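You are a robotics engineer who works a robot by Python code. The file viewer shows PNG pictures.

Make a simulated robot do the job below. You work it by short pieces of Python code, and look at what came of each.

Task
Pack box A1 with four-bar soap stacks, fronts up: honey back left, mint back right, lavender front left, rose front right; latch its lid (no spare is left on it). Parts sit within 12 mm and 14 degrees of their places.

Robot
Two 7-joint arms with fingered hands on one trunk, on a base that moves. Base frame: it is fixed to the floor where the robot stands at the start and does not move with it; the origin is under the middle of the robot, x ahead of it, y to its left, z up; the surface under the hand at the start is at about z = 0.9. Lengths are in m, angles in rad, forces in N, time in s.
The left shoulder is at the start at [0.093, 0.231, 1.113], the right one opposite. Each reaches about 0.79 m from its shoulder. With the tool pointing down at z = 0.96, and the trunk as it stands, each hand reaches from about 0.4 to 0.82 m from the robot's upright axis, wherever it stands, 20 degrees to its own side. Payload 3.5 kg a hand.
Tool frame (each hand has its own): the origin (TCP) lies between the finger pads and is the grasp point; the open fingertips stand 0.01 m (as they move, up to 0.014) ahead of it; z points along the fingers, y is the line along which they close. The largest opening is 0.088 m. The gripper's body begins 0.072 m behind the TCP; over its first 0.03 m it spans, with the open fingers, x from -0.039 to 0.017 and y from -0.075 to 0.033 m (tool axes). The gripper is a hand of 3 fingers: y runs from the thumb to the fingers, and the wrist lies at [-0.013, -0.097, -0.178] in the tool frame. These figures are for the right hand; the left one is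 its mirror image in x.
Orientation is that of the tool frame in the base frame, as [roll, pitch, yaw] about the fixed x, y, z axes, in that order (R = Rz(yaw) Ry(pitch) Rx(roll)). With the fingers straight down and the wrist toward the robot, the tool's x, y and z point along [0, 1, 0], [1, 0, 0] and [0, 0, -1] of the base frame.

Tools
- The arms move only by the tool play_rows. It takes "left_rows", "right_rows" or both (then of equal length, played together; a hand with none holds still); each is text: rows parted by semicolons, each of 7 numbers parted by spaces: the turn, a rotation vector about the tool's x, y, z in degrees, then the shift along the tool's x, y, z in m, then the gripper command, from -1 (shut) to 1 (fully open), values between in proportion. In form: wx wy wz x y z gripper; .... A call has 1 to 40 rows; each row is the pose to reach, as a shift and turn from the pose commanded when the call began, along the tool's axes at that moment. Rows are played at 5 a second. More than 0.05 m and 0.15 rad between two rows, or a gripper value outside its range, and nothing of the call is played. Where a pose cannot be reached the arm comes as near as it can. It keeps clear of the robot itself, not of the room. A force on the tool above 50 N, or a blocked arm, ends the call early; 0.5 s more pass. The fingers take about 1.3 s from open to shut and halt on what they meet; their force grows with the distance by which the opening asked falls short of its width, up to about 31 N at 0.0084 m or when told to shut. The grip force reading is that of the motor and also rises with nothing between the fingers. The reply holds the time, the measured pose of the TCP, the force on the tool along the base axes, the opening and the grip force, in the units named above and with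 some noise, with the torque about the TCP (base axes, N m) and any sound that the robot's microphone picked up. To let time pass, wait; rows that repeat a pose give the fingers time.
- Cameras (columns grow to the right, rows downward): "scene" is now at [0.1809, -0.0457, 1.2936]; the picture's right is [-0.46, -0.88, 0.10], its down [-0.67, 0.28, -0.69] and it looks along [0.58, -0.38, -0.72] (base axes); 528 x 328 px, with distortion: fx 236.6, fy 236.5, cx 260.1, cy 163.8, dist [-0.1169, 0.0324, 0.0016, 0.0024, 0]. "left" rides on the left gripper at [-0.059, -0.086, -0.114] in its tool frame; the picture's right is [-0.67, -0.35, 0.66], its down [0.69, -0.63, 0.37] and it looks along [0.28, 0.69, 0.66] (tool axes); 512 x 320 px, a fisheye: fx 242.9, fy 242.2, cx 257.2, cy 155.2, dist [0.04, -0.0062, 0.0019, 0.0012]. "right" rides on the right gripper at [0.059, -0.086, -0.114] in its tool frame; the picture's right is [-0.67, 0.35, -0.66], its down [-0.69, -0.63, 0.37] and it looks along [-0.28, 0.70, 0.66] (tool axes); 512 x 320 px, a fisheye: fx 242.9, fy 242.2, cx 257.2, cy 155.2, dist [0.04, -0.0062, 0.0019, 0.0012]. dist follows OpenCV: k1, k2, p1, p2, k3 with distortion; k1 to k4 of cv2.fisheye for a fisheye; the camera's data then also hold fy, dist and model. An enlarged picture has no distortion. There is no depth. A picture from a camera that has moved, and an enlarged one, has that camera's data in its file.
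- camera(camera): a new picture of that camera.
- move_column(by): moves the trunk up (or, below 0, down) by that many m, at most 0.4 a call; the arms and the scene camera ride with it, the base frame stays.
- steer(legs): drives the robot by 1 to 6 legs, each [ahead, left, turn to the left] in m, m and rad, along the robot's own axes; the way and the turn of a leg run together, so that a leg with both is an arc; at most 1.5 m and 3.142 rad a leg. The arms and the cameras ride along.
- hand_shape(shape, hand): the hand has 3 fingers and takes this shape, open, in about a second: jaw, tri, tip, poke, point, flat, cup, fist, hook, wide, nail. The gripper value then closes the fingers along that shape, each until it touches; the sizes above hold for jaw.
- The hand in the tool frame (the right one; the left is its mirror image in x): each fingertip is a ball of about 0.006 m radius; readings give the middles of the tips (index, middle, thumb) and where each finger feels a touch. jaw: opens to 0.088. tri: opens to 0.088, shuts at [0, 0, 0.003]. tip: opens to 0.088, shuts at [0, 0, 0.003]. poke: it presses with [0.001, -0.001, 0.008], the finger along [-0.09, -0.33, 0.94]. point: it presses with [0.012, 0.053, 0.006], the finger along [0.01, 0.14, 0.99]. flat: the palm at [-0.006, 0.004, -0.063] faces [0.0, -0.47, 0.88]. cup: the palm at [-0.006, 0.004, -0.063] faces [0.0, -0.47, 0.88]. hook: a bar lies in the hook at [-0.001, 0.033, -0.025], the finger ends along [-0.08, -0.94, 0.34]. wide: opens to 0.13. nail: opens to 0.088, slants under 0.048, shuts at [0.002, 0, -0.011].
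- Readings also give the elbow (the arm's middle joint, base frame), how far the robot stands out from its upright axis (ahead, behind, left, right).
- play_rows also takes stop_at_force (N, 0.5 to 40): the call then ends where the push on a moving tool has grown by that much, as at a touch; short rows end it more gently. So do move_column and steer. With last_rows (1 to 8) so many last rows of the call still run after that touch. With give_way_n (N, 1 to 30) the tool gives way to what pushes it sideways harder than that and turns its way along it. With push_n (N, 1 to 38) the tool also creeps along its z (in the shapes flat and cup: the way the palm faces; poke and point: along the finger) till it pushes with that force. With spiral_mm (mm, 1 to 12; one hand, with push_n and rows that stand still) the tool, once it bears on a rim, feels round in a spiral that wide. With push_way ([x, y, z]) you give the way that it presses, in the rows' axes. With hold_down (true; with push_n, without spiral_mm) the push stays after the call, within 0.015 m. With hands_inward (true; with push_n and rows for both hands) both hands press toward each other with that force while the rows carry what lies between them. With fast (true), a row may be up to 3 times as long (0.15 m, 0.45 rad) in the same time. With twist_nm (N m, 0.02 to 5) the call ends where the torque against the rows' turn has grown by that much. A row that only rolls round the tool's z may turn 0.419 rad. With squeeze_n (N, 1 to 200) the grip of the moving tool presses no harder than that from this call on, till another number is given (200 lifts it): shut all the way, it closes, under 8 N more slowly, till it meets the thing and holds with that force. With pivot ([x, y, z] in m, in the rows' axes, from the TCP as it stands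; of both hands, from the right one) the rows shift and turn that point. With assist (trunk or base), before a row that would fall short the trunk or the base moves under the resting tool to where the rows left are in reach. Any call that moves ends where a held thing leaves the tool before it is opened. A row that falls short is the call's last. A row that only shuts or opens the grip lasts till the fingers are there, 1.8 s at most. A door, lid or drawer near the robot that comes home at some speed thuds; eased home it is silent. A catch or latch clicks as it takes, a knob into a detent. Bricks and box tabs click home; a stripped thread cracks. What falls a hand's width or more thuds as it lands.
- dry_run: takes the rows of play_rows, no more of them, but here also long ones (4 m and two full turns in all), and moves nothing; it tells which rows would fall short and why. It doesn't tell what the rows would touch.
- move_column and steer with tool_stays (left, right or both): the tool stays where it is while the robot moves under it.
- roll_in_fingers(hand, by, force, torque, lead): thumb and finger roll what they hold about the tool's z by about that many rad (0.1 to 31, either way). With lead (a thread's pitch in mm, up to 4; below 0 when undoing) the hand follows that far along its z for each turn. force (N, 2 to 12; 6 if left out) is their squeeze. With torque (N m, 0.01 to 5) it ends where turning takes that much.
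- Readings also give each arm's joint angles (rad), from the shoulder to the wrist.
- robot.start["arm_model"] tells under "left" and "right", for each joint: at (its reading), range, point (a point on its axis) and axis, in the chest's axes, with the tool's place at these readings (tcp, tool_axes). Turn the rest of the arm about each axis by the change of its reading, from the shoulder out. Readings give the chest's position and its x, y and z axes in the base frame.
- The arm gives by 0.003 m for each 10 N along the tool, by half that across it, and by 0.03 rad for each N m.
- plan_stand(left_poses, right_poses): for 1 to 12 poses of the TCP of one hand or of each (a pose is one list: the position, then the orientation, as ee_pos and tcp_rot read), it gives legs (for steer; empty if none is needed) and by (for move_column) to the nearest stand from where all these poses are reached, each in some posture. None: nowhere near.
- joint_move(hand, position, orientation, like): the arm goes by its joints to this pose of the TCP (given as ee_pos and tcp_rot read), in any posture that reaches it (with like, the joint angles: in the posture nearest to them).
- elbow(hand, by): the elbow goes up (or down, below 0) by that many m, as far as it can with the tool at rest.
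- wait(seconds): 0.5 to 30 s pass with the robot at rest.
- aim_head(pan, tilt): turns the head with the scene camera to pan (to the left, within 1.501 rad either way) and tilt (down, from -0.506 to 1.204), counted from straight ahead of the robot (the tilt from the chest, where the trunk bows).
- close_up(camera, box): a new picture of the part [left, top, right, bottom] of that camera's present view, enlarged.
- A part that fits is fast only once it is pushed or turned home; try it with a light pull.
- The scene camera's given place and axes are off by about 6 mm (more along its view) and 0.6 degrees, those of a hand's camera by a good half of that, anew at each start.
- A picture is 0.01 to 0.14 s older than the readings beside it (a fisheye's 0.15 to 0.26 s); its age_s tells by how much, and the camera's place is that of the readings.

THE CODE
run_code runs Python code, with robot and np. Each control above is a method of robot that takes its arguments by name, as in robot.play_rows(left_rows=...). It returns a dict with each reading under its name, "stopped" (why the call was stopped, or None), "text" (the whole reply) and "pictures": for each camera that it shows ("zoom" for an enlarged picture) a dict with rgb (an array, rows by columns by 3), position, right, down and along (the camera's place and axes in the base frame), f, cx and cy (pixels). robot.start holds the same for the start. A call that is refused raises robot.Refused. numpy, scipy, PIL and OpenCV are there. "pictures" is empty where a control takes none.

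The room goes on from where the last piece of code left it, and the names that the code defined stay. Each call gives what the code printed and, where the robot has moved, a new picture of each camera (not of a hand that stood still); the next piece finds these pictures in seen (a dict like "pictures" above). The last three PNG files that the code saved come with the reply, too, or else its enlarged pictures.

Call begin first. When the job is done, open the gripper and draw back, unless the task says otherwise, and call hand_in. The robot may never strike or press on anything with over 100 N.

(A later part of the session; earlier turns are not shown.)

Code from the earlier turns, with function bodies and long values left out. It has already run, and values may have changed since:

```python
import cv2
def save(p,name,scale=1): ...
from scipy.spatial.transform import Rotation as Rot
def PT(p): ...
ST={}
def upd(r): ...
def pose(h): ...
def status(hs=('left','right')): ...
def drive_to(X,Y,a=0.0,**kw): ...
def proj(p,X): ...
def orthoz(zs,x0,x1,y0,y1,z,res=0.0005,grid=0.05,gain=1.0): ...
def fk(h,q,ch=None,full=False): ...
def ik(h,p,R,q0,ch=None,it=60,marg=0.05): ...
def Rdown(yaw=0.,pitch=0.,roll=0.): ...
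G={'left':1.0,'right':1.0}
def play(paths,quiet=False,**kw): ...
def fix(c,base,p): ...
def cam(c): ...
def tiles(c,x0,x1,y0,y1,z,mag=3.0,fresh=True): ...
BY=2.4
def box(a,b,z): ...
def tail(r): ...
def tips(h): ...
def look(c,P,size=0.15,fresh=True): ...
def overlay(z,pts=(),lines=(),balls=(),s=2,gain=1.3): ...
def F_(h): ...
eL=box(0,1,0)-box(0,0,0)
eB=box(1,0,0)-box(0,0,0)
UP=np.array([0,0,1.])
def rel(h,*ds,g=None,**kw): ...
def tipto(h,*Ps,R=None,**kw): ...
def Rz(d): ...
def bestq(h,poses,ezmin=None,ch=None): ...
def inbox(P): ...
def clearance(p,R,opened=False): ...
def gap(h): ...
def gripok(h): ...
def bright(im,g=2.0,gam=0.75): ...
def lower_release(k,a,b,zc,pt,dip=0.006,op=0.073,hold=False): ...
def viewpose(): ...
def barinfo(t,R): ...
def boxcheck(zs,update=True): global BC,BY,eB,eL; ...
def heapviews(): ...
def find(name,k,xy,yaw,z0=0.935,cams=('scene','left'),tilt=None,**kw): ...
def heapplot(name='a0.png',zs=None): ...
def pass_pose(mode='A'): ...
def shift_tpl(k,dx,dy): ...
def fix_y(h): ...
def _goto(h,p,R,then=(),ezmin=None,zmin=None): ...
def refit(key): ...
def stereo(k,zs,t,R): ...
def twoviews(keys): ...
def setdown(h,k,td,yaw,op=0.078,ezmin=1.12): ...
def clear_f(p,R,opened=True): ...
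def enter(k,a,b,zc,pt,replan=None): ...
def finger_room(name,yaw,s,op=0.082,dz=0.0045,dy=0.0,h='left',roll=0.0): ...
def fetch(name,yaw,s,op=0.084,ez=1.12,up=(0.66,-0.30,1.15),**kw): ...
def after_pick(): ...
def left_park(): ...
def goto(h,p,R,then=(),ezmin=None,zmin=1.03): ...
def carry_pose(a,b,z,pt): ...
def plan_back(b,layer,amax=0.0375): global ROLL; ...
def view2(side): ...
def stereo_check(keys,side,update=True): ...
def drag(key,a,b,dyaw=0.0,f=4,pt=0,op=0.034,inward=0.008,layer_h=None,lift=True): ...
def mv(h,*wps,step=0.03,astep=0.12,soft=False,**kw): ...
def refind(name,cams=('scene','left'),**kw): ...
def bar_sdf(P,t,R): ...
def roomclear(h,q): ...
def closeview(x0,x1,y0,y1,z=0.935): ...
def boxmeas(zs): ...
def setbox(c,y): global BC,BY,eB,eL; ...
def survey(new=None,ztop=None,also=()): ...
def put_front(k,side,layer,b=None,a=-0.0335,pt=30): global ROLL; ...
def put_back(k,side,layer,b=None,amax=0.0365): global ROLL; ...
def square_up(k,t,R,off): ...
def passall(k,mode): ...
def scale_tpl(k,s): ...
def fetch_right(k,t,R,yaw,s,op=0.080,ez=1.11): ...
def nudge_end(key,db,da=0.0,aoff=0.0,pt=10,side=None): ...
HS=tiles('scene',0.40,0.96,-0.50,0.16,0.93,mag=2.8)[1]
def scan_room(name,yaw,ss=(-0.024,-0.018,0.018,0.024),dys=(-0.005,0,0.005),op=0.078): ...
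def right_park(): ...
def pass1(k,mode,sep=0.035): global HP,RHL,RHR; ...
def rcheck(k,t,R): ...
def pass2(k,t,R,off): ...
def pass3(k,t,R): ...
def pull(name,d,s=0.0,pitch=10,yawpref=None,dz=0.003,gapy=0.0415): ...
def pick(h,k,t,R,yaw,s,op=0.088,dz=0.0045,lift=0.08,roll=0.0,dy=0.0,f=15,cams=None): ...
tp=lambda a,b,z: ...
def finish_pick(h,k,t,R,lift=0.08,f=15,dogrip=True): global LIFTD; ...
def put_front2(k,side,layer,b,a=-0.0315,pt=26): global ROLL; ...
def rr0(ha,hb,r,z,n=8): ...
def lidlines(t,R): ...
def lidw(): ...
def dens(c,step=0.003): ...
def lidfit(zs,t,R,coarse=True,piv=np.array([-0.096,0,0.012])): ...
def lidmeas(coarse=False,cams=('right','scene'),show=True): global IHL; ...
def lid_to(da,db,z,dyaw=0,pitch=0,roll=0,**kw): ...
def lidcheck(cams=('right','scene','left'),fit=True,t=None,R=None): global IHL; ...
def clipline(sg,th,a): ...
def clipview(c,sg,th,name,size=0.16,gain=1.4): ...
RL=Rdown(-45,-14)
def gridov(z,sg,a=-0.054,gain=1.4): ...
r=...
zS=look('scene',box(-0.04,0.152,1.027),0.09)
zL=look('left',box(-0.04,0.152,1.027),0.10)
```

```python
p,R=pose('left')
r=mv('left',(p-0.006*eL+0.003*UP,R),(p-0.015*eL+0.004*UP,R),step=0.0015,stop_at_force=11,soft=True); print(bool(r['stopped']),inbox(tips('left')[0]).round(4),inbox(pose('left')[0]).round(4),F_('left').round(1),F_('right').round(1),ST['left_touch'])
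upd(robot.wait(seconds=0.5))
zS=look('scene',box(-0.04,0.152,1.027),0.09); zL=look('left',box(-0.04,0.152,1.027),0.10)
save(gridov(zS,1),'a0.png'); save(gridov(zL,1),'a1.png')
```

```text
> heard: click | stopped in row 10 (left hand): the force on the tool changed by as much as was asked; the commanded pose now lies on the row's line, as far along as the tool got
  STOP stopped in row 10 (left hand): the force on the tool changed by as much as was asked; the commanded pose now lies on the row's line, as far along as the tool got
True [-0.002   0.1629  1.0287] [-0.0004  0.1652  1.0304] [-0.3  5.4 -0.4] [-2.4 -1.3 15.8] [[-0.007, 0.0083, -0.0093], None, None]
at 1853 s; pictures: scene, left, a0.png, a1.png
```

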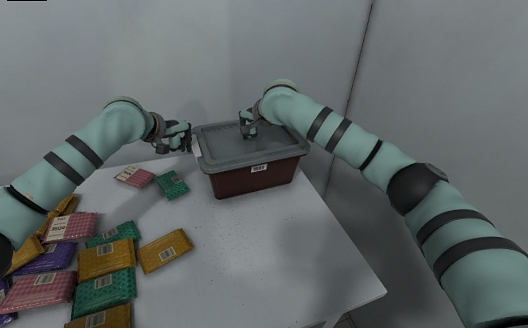

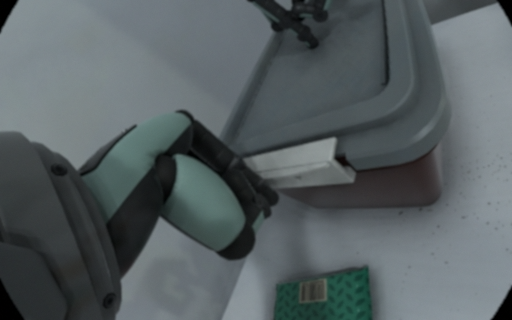

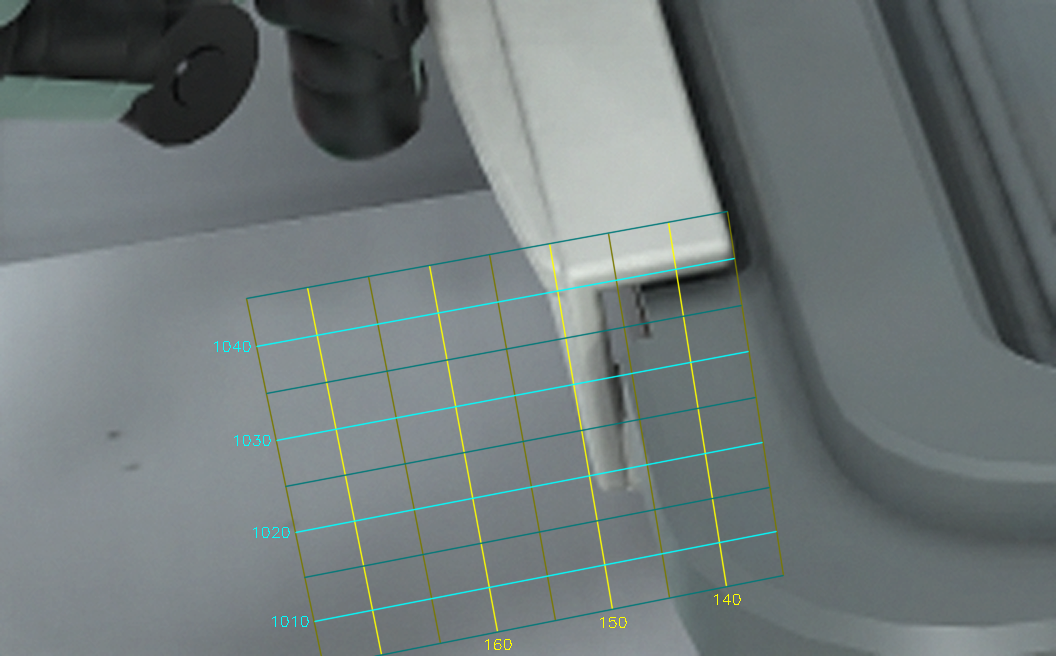

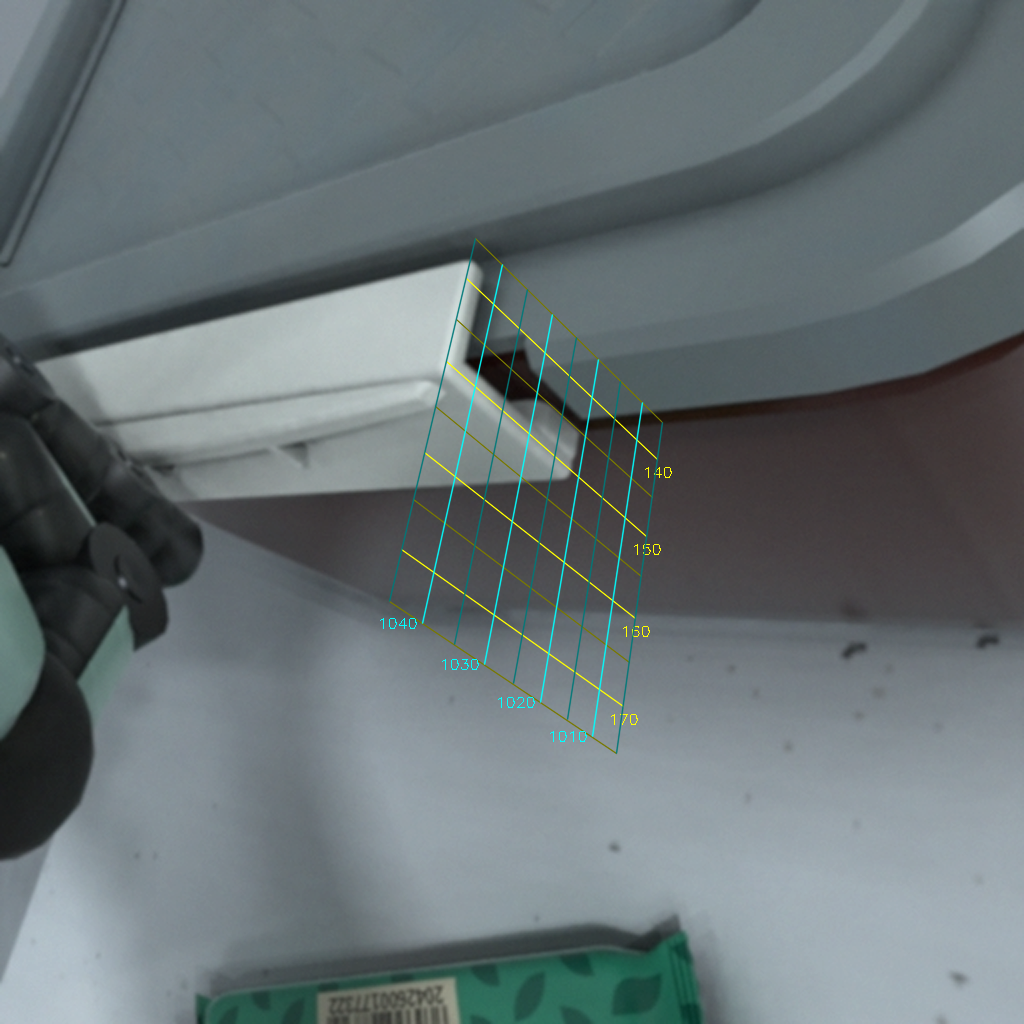

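```python
p,R=pose('left'); mv('left',(p+0.006*eL,R),(p+0.02*eL,R),(p+0.022*eL+0.06*UP,R),step=0.01,soft=True)
rel('right',0.005*UP,0.015*UP,0.035*UP,0.055*UP)
RR2=Rdown(15,-14)
print(bestq('right',[(box(0,-0.19,1.08),RR2),(box(0,-0.185,1.012),RR2),(box(0,-0.155,1.03),RR2)],1.08), bestq('left',[(box(0,0.03,1.08),RL),(box(0,0.03,1.04),RL)],1.10))
tipto('right',box(-0.005,-0.19,1.09),R=RR2); status(['right'])
tipto('left',box(-0.005,0.10,1.09),box(-0.005,0.03,1.065),R=RL)
r=tipto('left',box(-0.005,0.03,1.034),R=RL,step=0.003,stop_at_force=3,soft=True,quiet=True); print(bool(r['stopped']),inbox(tips('left')[0]).round(4))
tipto('right',box(-0.003,-0.188,1.055),R=RR2,step=0.012); upd(robot.wait(seconds=0.6)); status()
zS=look('scene',box(-0.054,-0.152,1.027),0.08); zL=look('right',box(-0.054,-0.152,1.027),0.08)
save(gridov(zS,-1),'a0.png'); save(gridov(zL,-1,gain=1.8),'a1.png')
```

```text
(np.float64(0.6820034411310665), array([ 1.3164,  0.8165, -0.455 ,  0.882 ,  1.5547, -1.2665,  0.0935]), array([ 0.4389, -0.882 ,  1.1401])) (np.float64(0.45612093281378047), array([ 1.6217,  0.1458, -0.5835,  0.6561,  1.2239, -1.1533,  0.3215]), array([ 0.5341, -0.346 ,  1.1604]))
right p [ 0.8383 -0.8544  1.094 ] x [-0.26  0.97 -0.  ] y [0.94 0.25 0.24] z [ 0.24  0.06 -0.97] F [0.5 0.2 0.5] op 0.0 gf 0.1 elb [ 0.432 -0.895  1.156] q [ 1.36  0.89 -0.58  0.92  1.64 -1.24  0.14]
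base [ 0.1529 -0.4694 -0.1195] chest [ 0.1642 -0.4674  1.1652] out [0.76, 0.259, 0.407, 0.465] trunk [-0.241, 0.214] t 1861.4 stopped None
True [-0.0049  0.029   1.0408]
left p [ 0.829  -0.6319  1.0427] x [ 0.71  0.71 -0.  ] y [ 0.69 -0.68  0.24] z [ 0.17 -0.17 -0.97] F [ 0.  -0.3 -0.4] op 0.0001 gf 0.0 elb [ 0.539 -0.322  1.148] q [ 1.57  0.24 -0.83  0.8   1.31 -1.05  0.42]
right p [ 0.8372 -0.8533  1.0569] x [-0.26  0.97 -0.  ] y [0.94 0.25 0.24] z [ 0.24  0.06 -0.97] F [-0.3  0.2 -0.5] op 0.0 gf 0.1 elb [ 0.425 -0.898  1.138] q [ 1.28  0.88 -0.58  0.97  1.6  -1.17  0.13]
base [ 0.1529 -0.4694 -0.1195] chest [ 0.1658 -0.4691  1.1641] out [0.759, 0.259, 0.302, 0.471] trunk [-0.241, 0.214] t 1868.0 stopped None
at 1868 s; pictures: scene, right, left, a0.png, a1.png
```

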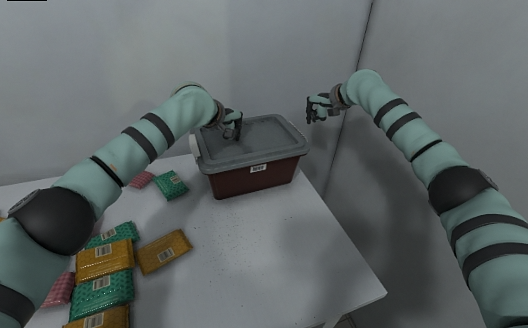

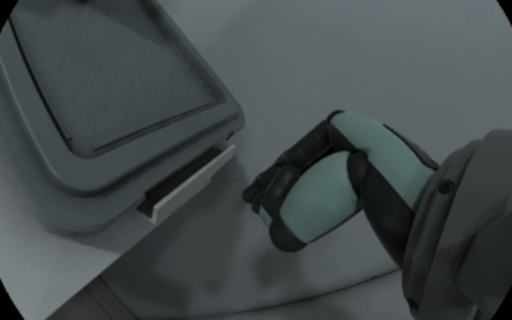

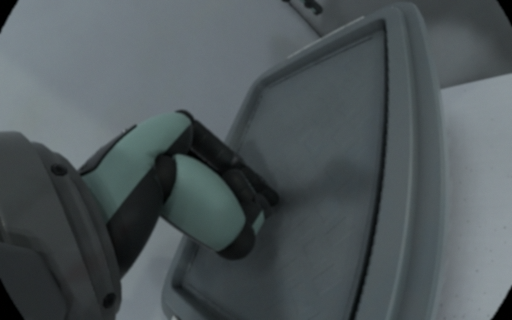

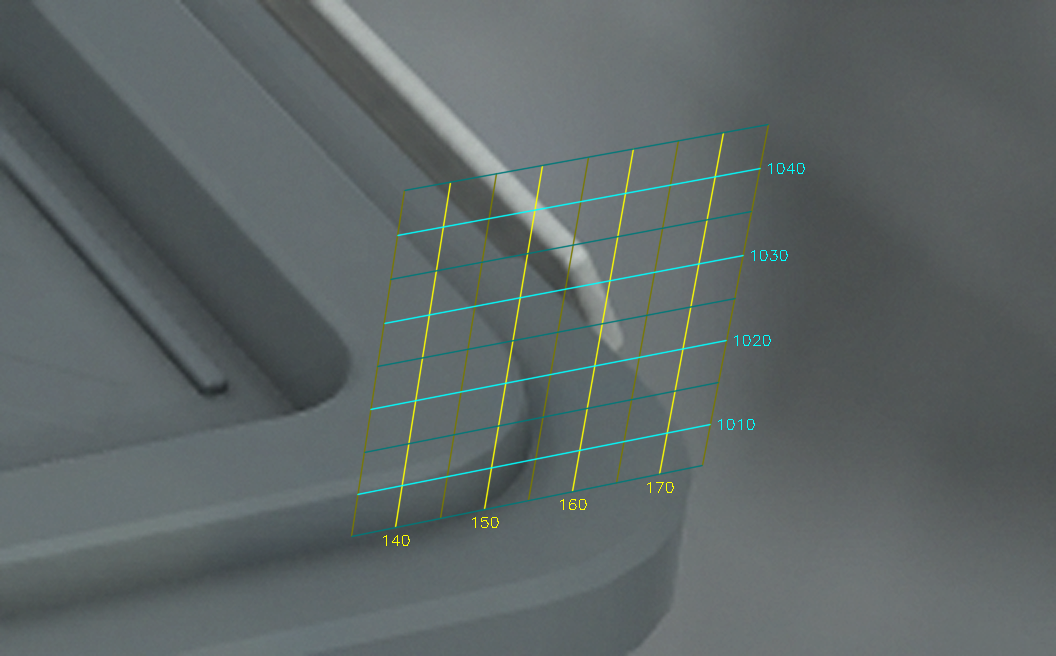

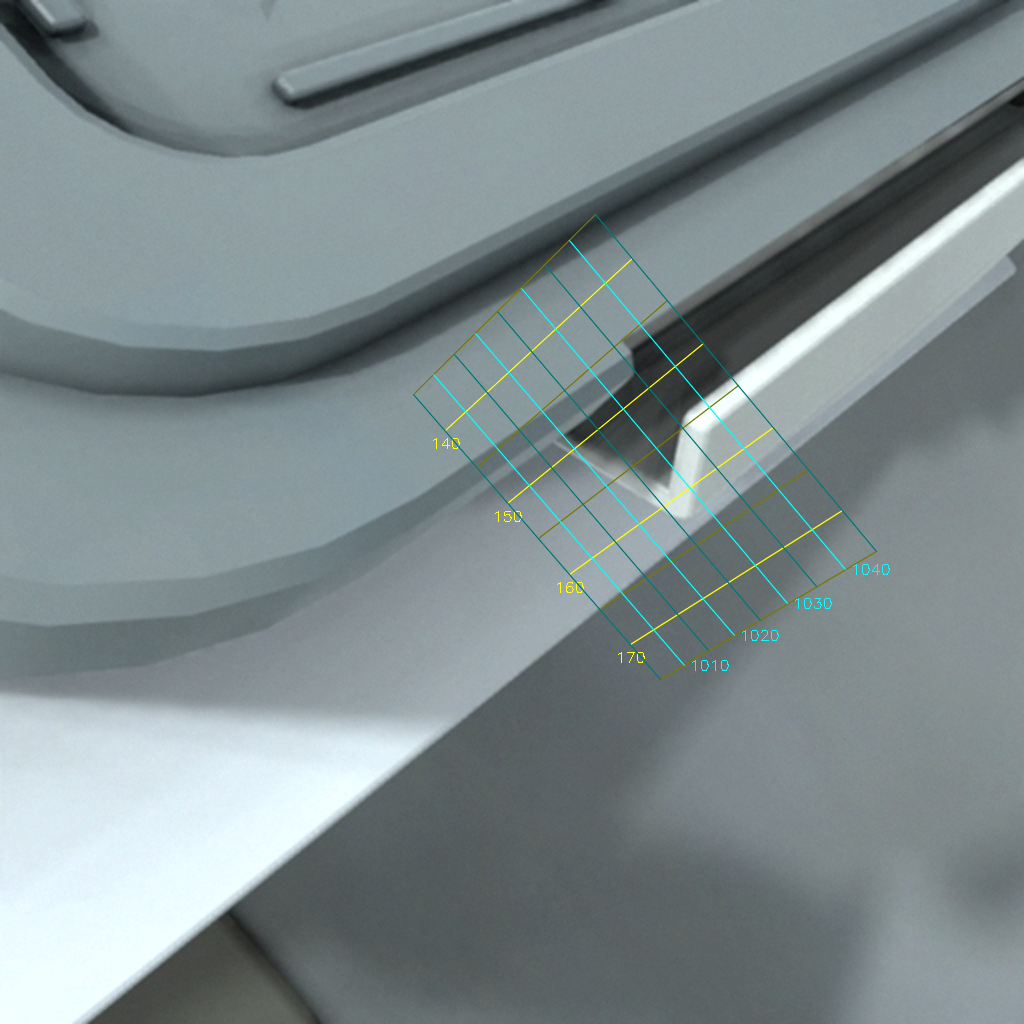

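```python
p,R=pose('left'); r=play({'left':[(p,R,G['left'])]*10},push_n=16,push_way=[float(v) for v in R.T@[0,0,-1]],hold_down=True); print(tail(r),inbox(tips('left')[0]).round(4),F_('left').round(1))
RR3=Rot.from_rotvec(np.radians(9)*eB).as_matrix()@RR2
print(bestq('right',[(box(0,-0.19,1.05),RR3),(box(0,-0.185,1.01),RR3),(box(0,-0.155,1.03),RR3)],1.08))
tipto('right',box(-0.002,-0.186,1.04),R=RR3,step=0.01,astep=0.05)
r=tipto('right',box(-0.002,-0.183,1.008),R=RR3,step=0.004,stop_at_force=3,soft=True); print(bool(r['stopped']),inbox(tips('right')[0]).round(4)); status(['right'])
assert not r['stopped']
r=tipto('right',box(-0.001,-0.1725,1.009),box(-0.001,-0.171,1.015),box(-0.001,-0.169,1.021),box(-0.001,-0.164,1.027),box(-0.001,-0.158,1.030),R=RR3,step=0.002,stop_at_force=8,soft=True); print(bool(r['stopped']),inbox(tips('right')[0]).round(4),F_('right').round(1),F_('left').round(1),ST['right_touch'])
upd(robot.wait(seconds=0.5))
zS=look('scene',box(-0.04,-0.152,1.027),0.10); zL=look('right',box(-0.04,-0.152,1.027),0.10)
save(gridov(zS,-1),'a0.png'); save(gridov(zL,-1,gain=1.8),'a1.png')
```

```text
[-0.0054  0.0299  1.0393] [ 3.2  0.5 16.5]
(np.float64(0.6024202932929734), array([ 1.3102,  0.8645, -0.6415,  0.8024,  1.8275, -1.0935, -0.0068]), array([ 0.4311, -0.8917,  1.1402]))
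False [ 0.     -0.1827  1.0087]
right p [ 0.8399 -0.8484  1.0111] x [-0.26  0.95  0.15] y [0.94 0.21 0.27] z [ 0.23  0.21 -0.95] F [-0.8  0.3  0.3] op 0.0 gf 0.0 elb [ 0.43  -0.89   1.108] q [ 1.2   0.81 -0.51  0.86  1.69 -1.08  0.  ]
base [ 0.1529 -0.4694 -0.1195] chest [ 0.1635 -0.4694  1.1639] out [0.761, 0.259, 0.303, 0.463] trunk [-0.241, 0.214] t 1874.1 stopped None
  > stopped in row 18 (right hand): the force on the tool changed by as much as was asked; the commanded pose now lies on the row's line, as far along as the tool got
  STOP stopped in row 18 (right hand): the force on the tool changed by as much as was asked; the commanded pose now lies on the row's line, as far along as the tool got
True [-0.0029 -0.1665  1.0242] [-0.2 -4.   0.1] [ 1.8 -0.5 15.1] [[0.004, 0.0035, 0.007], None, None]
at 1879 s; pictures: scene, right, a0.png, a1.png
```

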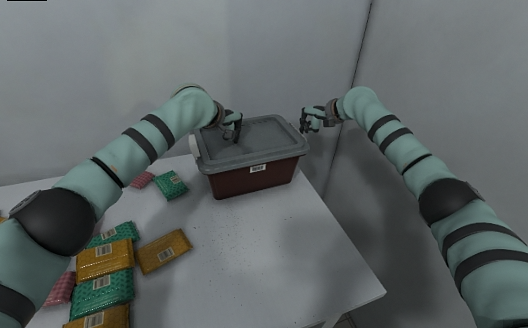

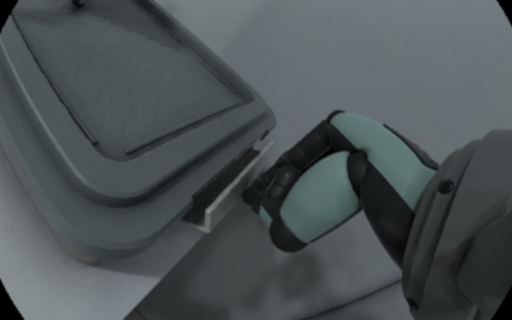

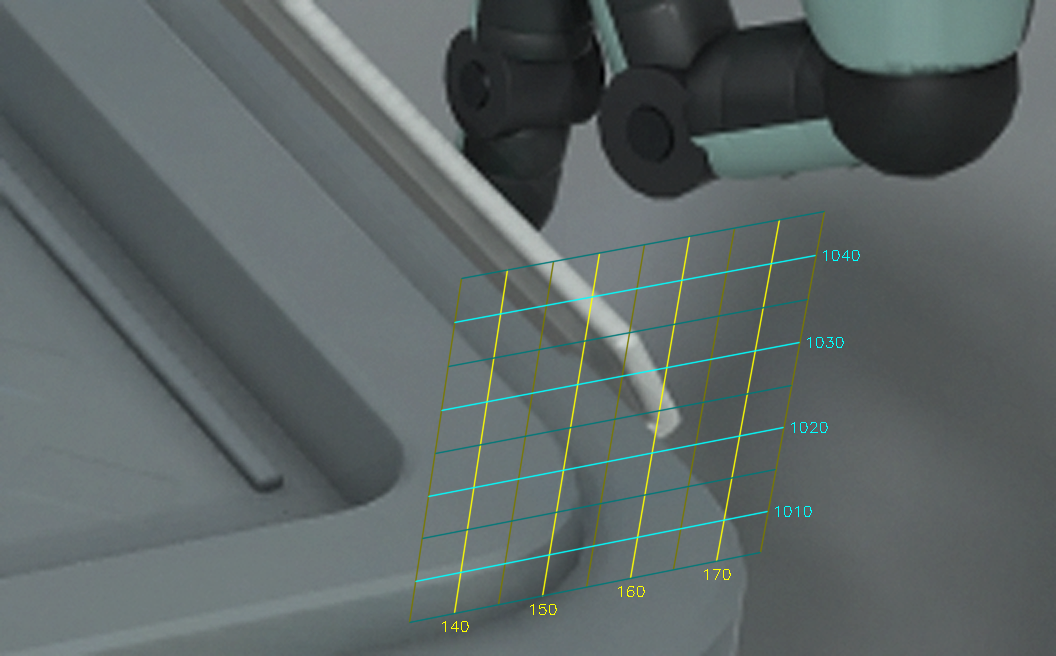

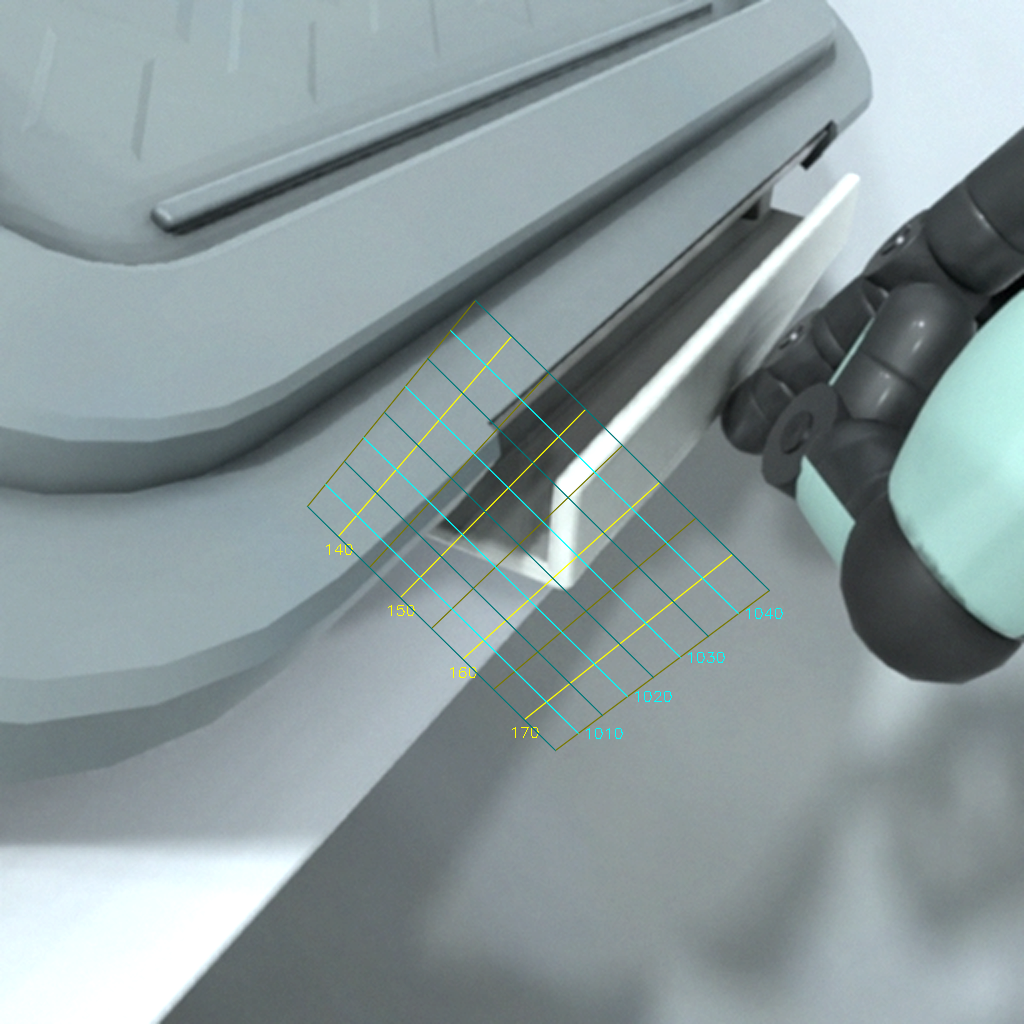

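```python
p,R=pose('right'); mv('right',(p-0.008*eL,R),(p-0.02*eL,R),step=0.005,soft=True)
for yw in (15,25):
  for ro in (20,28,36):
    Rr=Rot.from_rotvec(np.radians(ro)*eB).as_matrix()@Rdown(yw,-14); d=Rr@[-0.09,-0.33,0.94]
    m,q,e=bestq('right',[(box(0,-0.19,1.01),Rr),(box(0,-0.165,1.005),Rr),(box(0,-0.155,1.03),Rr)],1.08)
    q2,_=ik('right',box(0,-0.19,1.01),Rr,np.array(ST['right_joint angles']),it=60,marg=0.0); pts=fk('right',q2,None,True)[2]
    print(yw,ro,'slant in',round(np.degrees(np.arctan2(d@eL,-d[2]))),'margin',round(m,2),'elbow',pts[3].round(3),'wrist',pts[5].round(3),'cam',inbox(box(0,-0.16,1.02)+Rr@[0.059,-0.086,-0.114]).round(3),'q',q2.round(2))
```

```text
15 20 slant in 14 margin 0.41 elbow [ 0.437 -0.872  1.113] wrist [ 0.713 -0.949  1.135] cam [-0.122 -0.161  1.115] q [ 1.24  0.74 -0.4   0.61  1.88 -1.13 -0.17]
15 28 slant in 22 margin 0.24 elbow [ 0.446 -0.86   1.122] wrist [ 0.713 -0.966  1.121] cam [-0.122 -0.174  1.114] q [ 1.28  0.7  -0.33  0.43  2.   -1.19 -0.26]
15 36 slant in 30 margin -9 elbow [ 0.457 -0.846  1.14 ] wrist [ 0.71  -0.978  1.105] cam [-0.122 -0.187  1.111] q [ 1.36  0.67 -0.28  0.19  2.13 -1.26 -0.36]
25 20 slant in 13 margin -9 elbow [ 0.462 -0.84   1.151] wrist [ 0.718 -0.967  1.128] cam [-0.125 -0.181  1.108] q [ 1.41  0.66 -0.33  0.19  2.06 -1.29 -0.57]
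25 28 slant in 21 margin -9 elbow [ 0.453 -0.851  1.133] wrist [ 0.711 -0.976  1.111] cam [-0.125 -0.193  1.104] q [ 1.33  0.68 -0.28  0.27  2.15 -1.31 -0.5 ]
25 36 slant in 29 margin -9 elbow [ 0.465 -0.834  1.154] wrist [ 0.708 -0.976  1.097] cam [-0.125 -0.204  1.099] q [ 1.42  0.64 -0.24  0.03  2.29 -1.42 -0.58]
at 1880 s; pictures: scene, right
```

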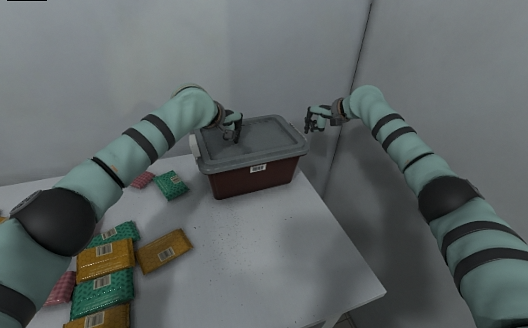

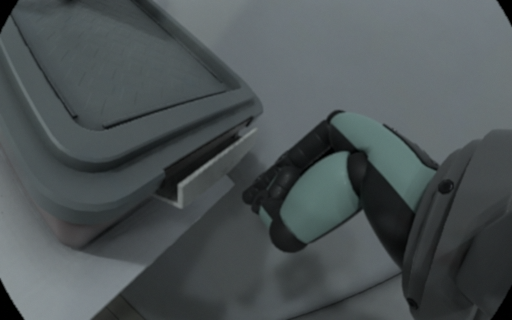

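```python
RR4=Rot.from_rotvec(np.radians(30)*eB).as_matrix()@Rdown(6,-18)
m,q,e=bestq('right',[(box(-0.005,-0.19,1.01),RR4),(box(-0.005,-0.165,1.003),RR4),(box(-0.005,-0.155,1.03),RR4)],1.08); print(m,q,e); assert m>0.2
tipto('right',box(-0.005,-0.19,1.015),R=RR4,step=0.01,astep=0.05)
r=tipto('right',box(-0.005,-0.185,1.003),box(-0.005,-0.168,1.003),R=RR4,step=0.003,stop_at_force=4,soft=True); print(bool(r['stopped']),inbox(tips('right')[0]).round(4),F_('right').round(1)); status()
r=tipto('right',box(-0.005,-0.166,1.012),box(-0.005,-0.164,1.020),box(-0.005,-0.160,1.026),R=RR4,step=0.002,stop_at_force=10,soft=True); print(bool(r['stopped']),inbox(tips('right')[0]).round(4),F_('right').round(1),F_('left').round(1),ST['right_touch'])
upd(robot.wait(seconds=0.5))
zS=look('scene',box(-0.04,-0.152,1.027),0.10); zL=look('right',box(-0.04,-0.152,1.027),0.10)
save(gridov(zS,-1),'a0.png'); save(gridov(zL,-1,gain=1.6),'a1.png')
```

```text
0.5041777894899551 [ 1.1701  0.8996 -0.6991  0.8314  2.0644 -0.8332  0.053 ] [ 0.4083 -0.9075  1.1101]
False [-0.0075 -0.1699  1.0025] [0.6 0.1 0.7]
left p [ 0.8273 -0.6318  1.0407] x [ 0.71  0.71 -0.  ] y [ 0.69 -0.68  0.24] z [ 0.17 -0.17 -0.97] F [-0.7  0.3 17.3] op 0.0001 gf 0.1 elb [ 0.538 -0.321  1.148] q [ 1.56  0.24 -0.83  0.79  1.31 -1.04  0.42]
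right p [ 0.8318 -0.8366  1.0026] x [-0.1   0.86  0.5 ] y [ 0.95 -0.07  0.3 ] z [ 0.29  0.51 -0.81] F [0.6 0.1 0.7] op 0.0 gf 0.0 elb [ 0.406 -0.902  1.075] q [ 1.05  0.81 -0.41  0.96  1.74 -0.93  0.22]
base [ 0.1529 -0.4694 -0.1195] chest [ 0.1608 -0.4682  1.1654] out [0.751, 0.259, 0.302, 0.477] trunk [-0.241, 0.214] t 1885.6 stopped None
  > heard: click
False [-0.0057 -0.1602  1.0251] [-0.   0.3 -0.2] [ 1.1 -1.2 17.2] [[0.0042, 0.003, 0.0062], None, None]
at 1890 s; pictures: scene, right, a0.png, a1.png
```

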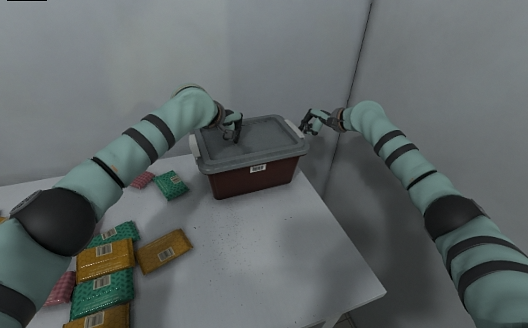

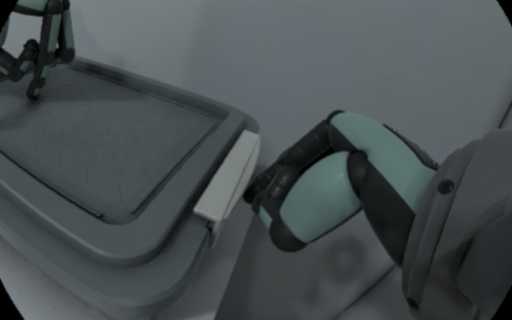

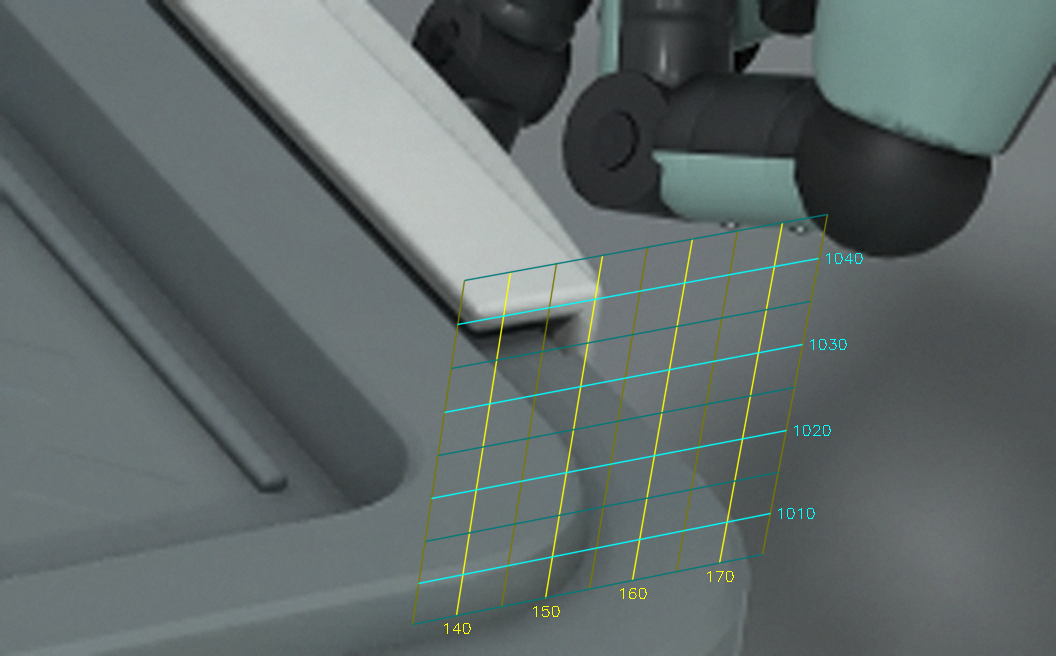

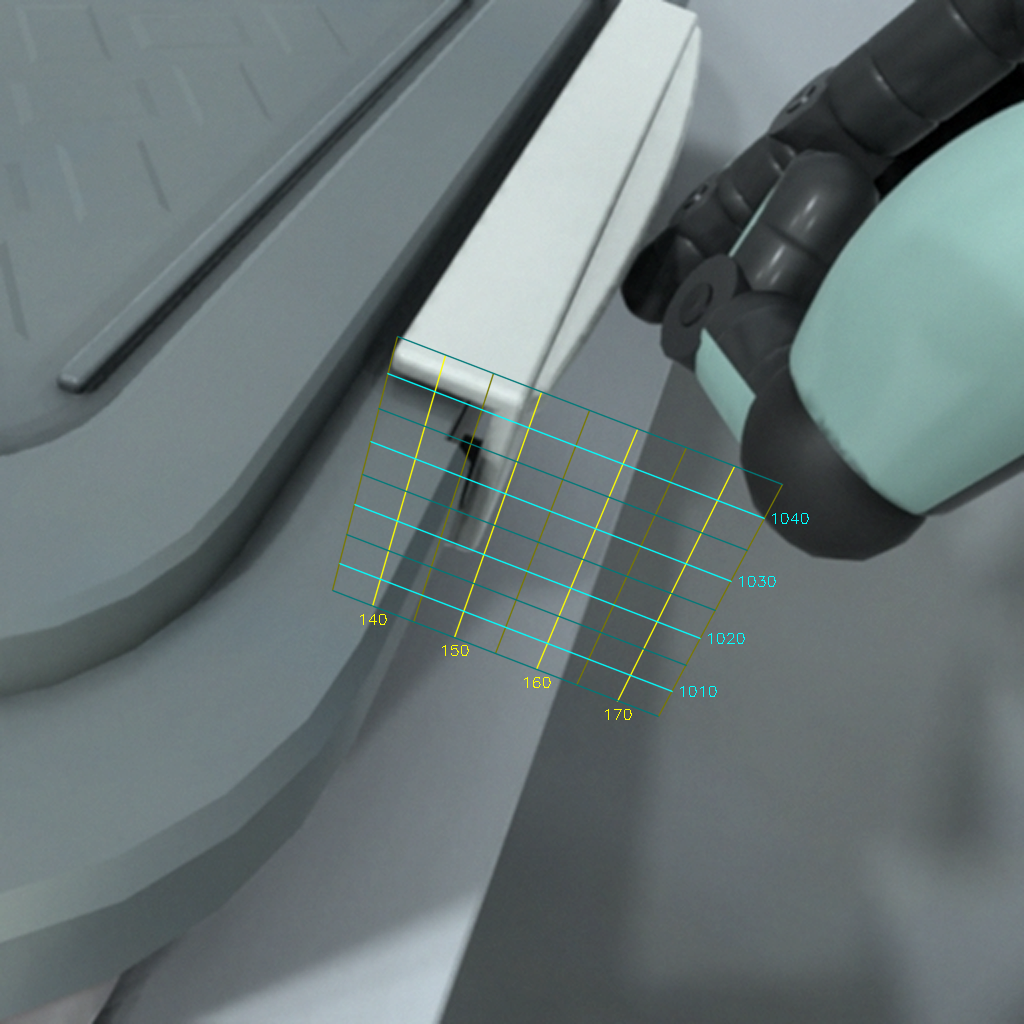

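```python
p,R=pose('right'); mv('right',(p-0.008*eL-0.002*UP,R),(p-0.025*eL-0.002*UP,R),step=0.006,soft=True)
rel('left',0.005*UP,0.015*UP,0.035*UP,0.06*UP)
mv('right',(p-0.03*eL+0.06*UP-0.02*eB,R),(box(-0.12,-0.14,1.15),Rdown(10)),step=0.02)
mv('left',([0.70,-0.40,1.16],Rdown(-50)))
upd(robot.hand_shape(shape='jaw',hand='right')); upd(robot.hand_shape(shape='jaw',hand='left')); G['left']=G['right']=1.0
upd(robot.wait(seconds=3)); status()
t,R=lidcheck(t=box(0,0,1.0265),R=Rz(BY))
z=look('scene',box(0,0,1.0),0.36); save(cv2.resize(bright(z['rgb'],1.4,0.85),None,fx=2,fy=2,interpolation=cv2.INTER_CUBIC),'a0.png')
z=look('left',box(0,0.1,1.02),0.25); save(bright(z['rgb'],1.4,0.85),'a1.png')
z=look('right',box(0,-0.08,1.02),0.25); save(bright(z['rgb'],1.4,0.85),'a2.png')
```

```text
left p [ 0.7006 -0.3984  1.1622] x [0.77 0.64 0.  ] y [ 0.64 -0.77 -0.  ] z [ 0.  0. -1.] F [ 0.  -0.1 -0.2] op 0.0818 gf 0.2 elb [ 0.514 -0.101  1.197] q [ 1.47  0.99 -0.67  1.69  2.04 -1.76  0.78]
right p [ 0.7174 -0.8065  1.1514] x [-0.18  0.98  0.  ] y [0.98 0.18 0.01] z [ 0.  0. -1.] F [ 0.4 -0.7  0. ] op 0.0815 gf 0.1 elb [ 0.387 -0.94   1.201] q [ 1.42  1.15 -0.7   1.48  1.89 -1.71  0.84]
base [ 0.1529 -0.4694 -0.1195] chest [ 0.1631 -0.4686  1.1652] out [0.666, 0.259, 0.482, 0.516] trunk [-0.241, 0.214] t 1903.2 stopped None
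  lid fit [-0.7 -0.5 -0.1  0.2 -0.   0.3] 0.797
  lid in box coords [-0.6857  0.1199  1.0265] rpy [ 0.2 -0.   0.3]
at 1907 s; pictures: scene, right, left, a0.png, a1.png, a2.png
```

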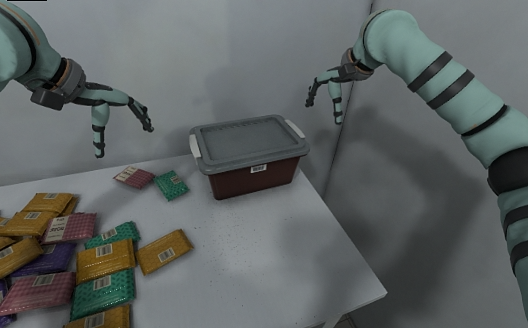

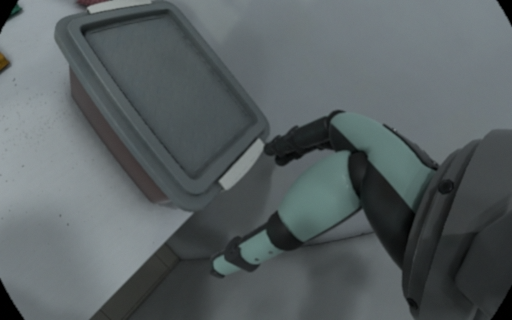

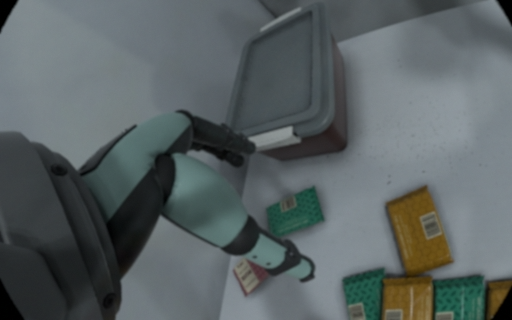

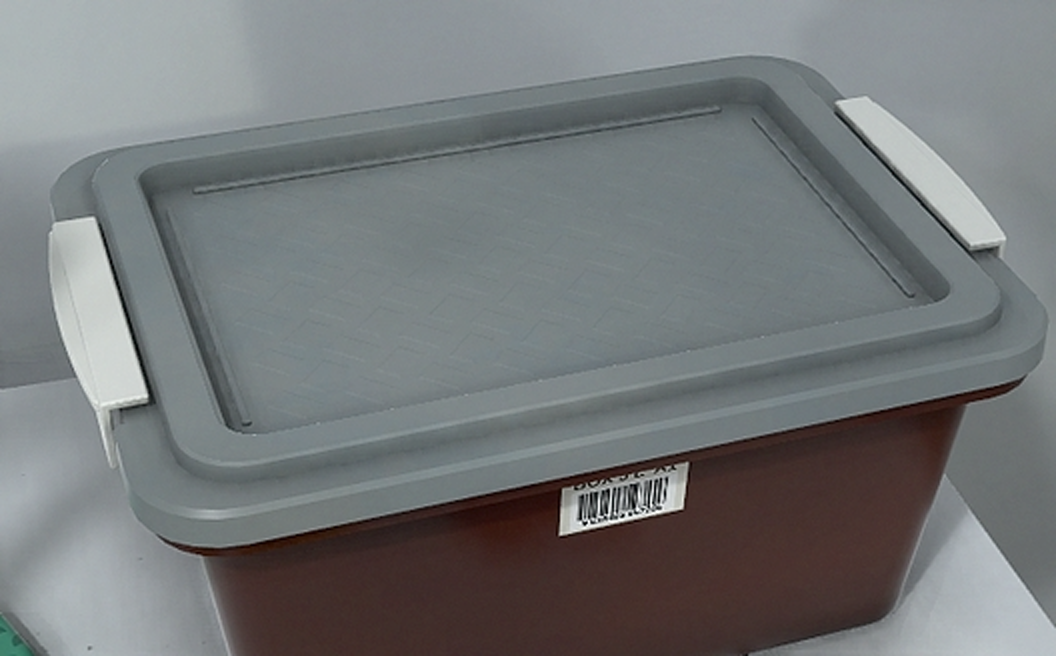

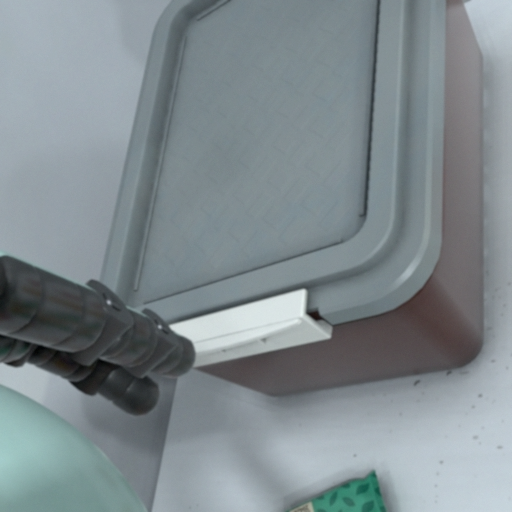

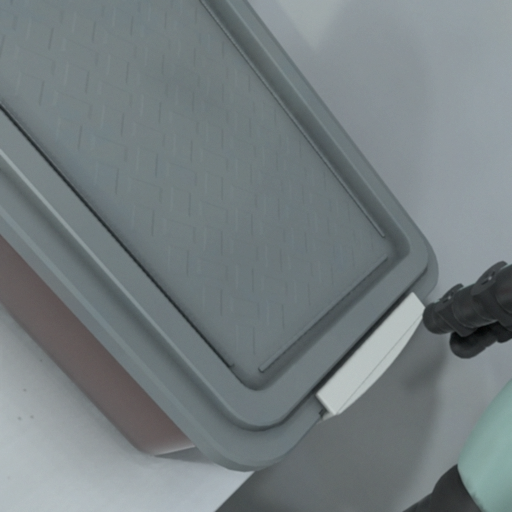

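```python
r=drive_to(0.02,-0.38,0.0); upd(robot.aim_head(pan=0.15,tilt=0.62)); upd(robot.wait(seconds=1)); status()
zs=tiles('scene',0.36,1.02,-0.84,0.19,0.92,mag=2.5)[1]
now=bright(orthoz(zs,0.36,1.02,-0.84,0.19,0.92,res=0.001,grid=0.1),1.3,0.9)
b0=PT(robot.start['pictures']['scene']); b0=fix('scene',b0,b0)
old=bright(orthoz([b0],0.36,1.02,-0.84,0.19,0.92,res=0.001,grid=0.1),1.3,0.9)
save(np.vstack([old,now]),'a0.png')
try: save(bright(orthoz(HS,0.36,1.02,-0.84,0.19,0.92,res=0.001,grid=0.1),1.3,0.9),'a1.png')
except Exception as e: print(e)
```

```text
left p [ 0.5498 -0.2524  1.1603] x [ 0.68  0.73 -0.  ] y [ 0.73 -0.68  0.  ] z [-0. -0. -1.] F [-0.1 -0.5  0.7] op 0.0818 gf 0.1 elb [0.332 0.023 1.197] q [ 1.47  0.99 -0.67  1.69  2.04 -1.76  0.78]
right p [ 0.6178 -0.6544  1.1531] x [-0.3   0.95 -0.  ] y [ 0.95  0.3  -0.  ] z [-0. -0. -1.] F [0.7 0.3 0.7] op 0.0815 gf 0.0 elb [ 0.304 -0.825  1.202] q [ 1.42  1.14 -0.7   1.48  1.89 -1.72  0.84]
base [ 0.0141 -0.3882  0.0035] chest [ 0.0273 -0.3859  1.1651] out [0.666, 0.255, 0.482, 0.515] trunk [-0.241, 0.213] t 1913.2 stopped None
at 1914 s; pictures: scene, right, left, a0.png, a1.png
```

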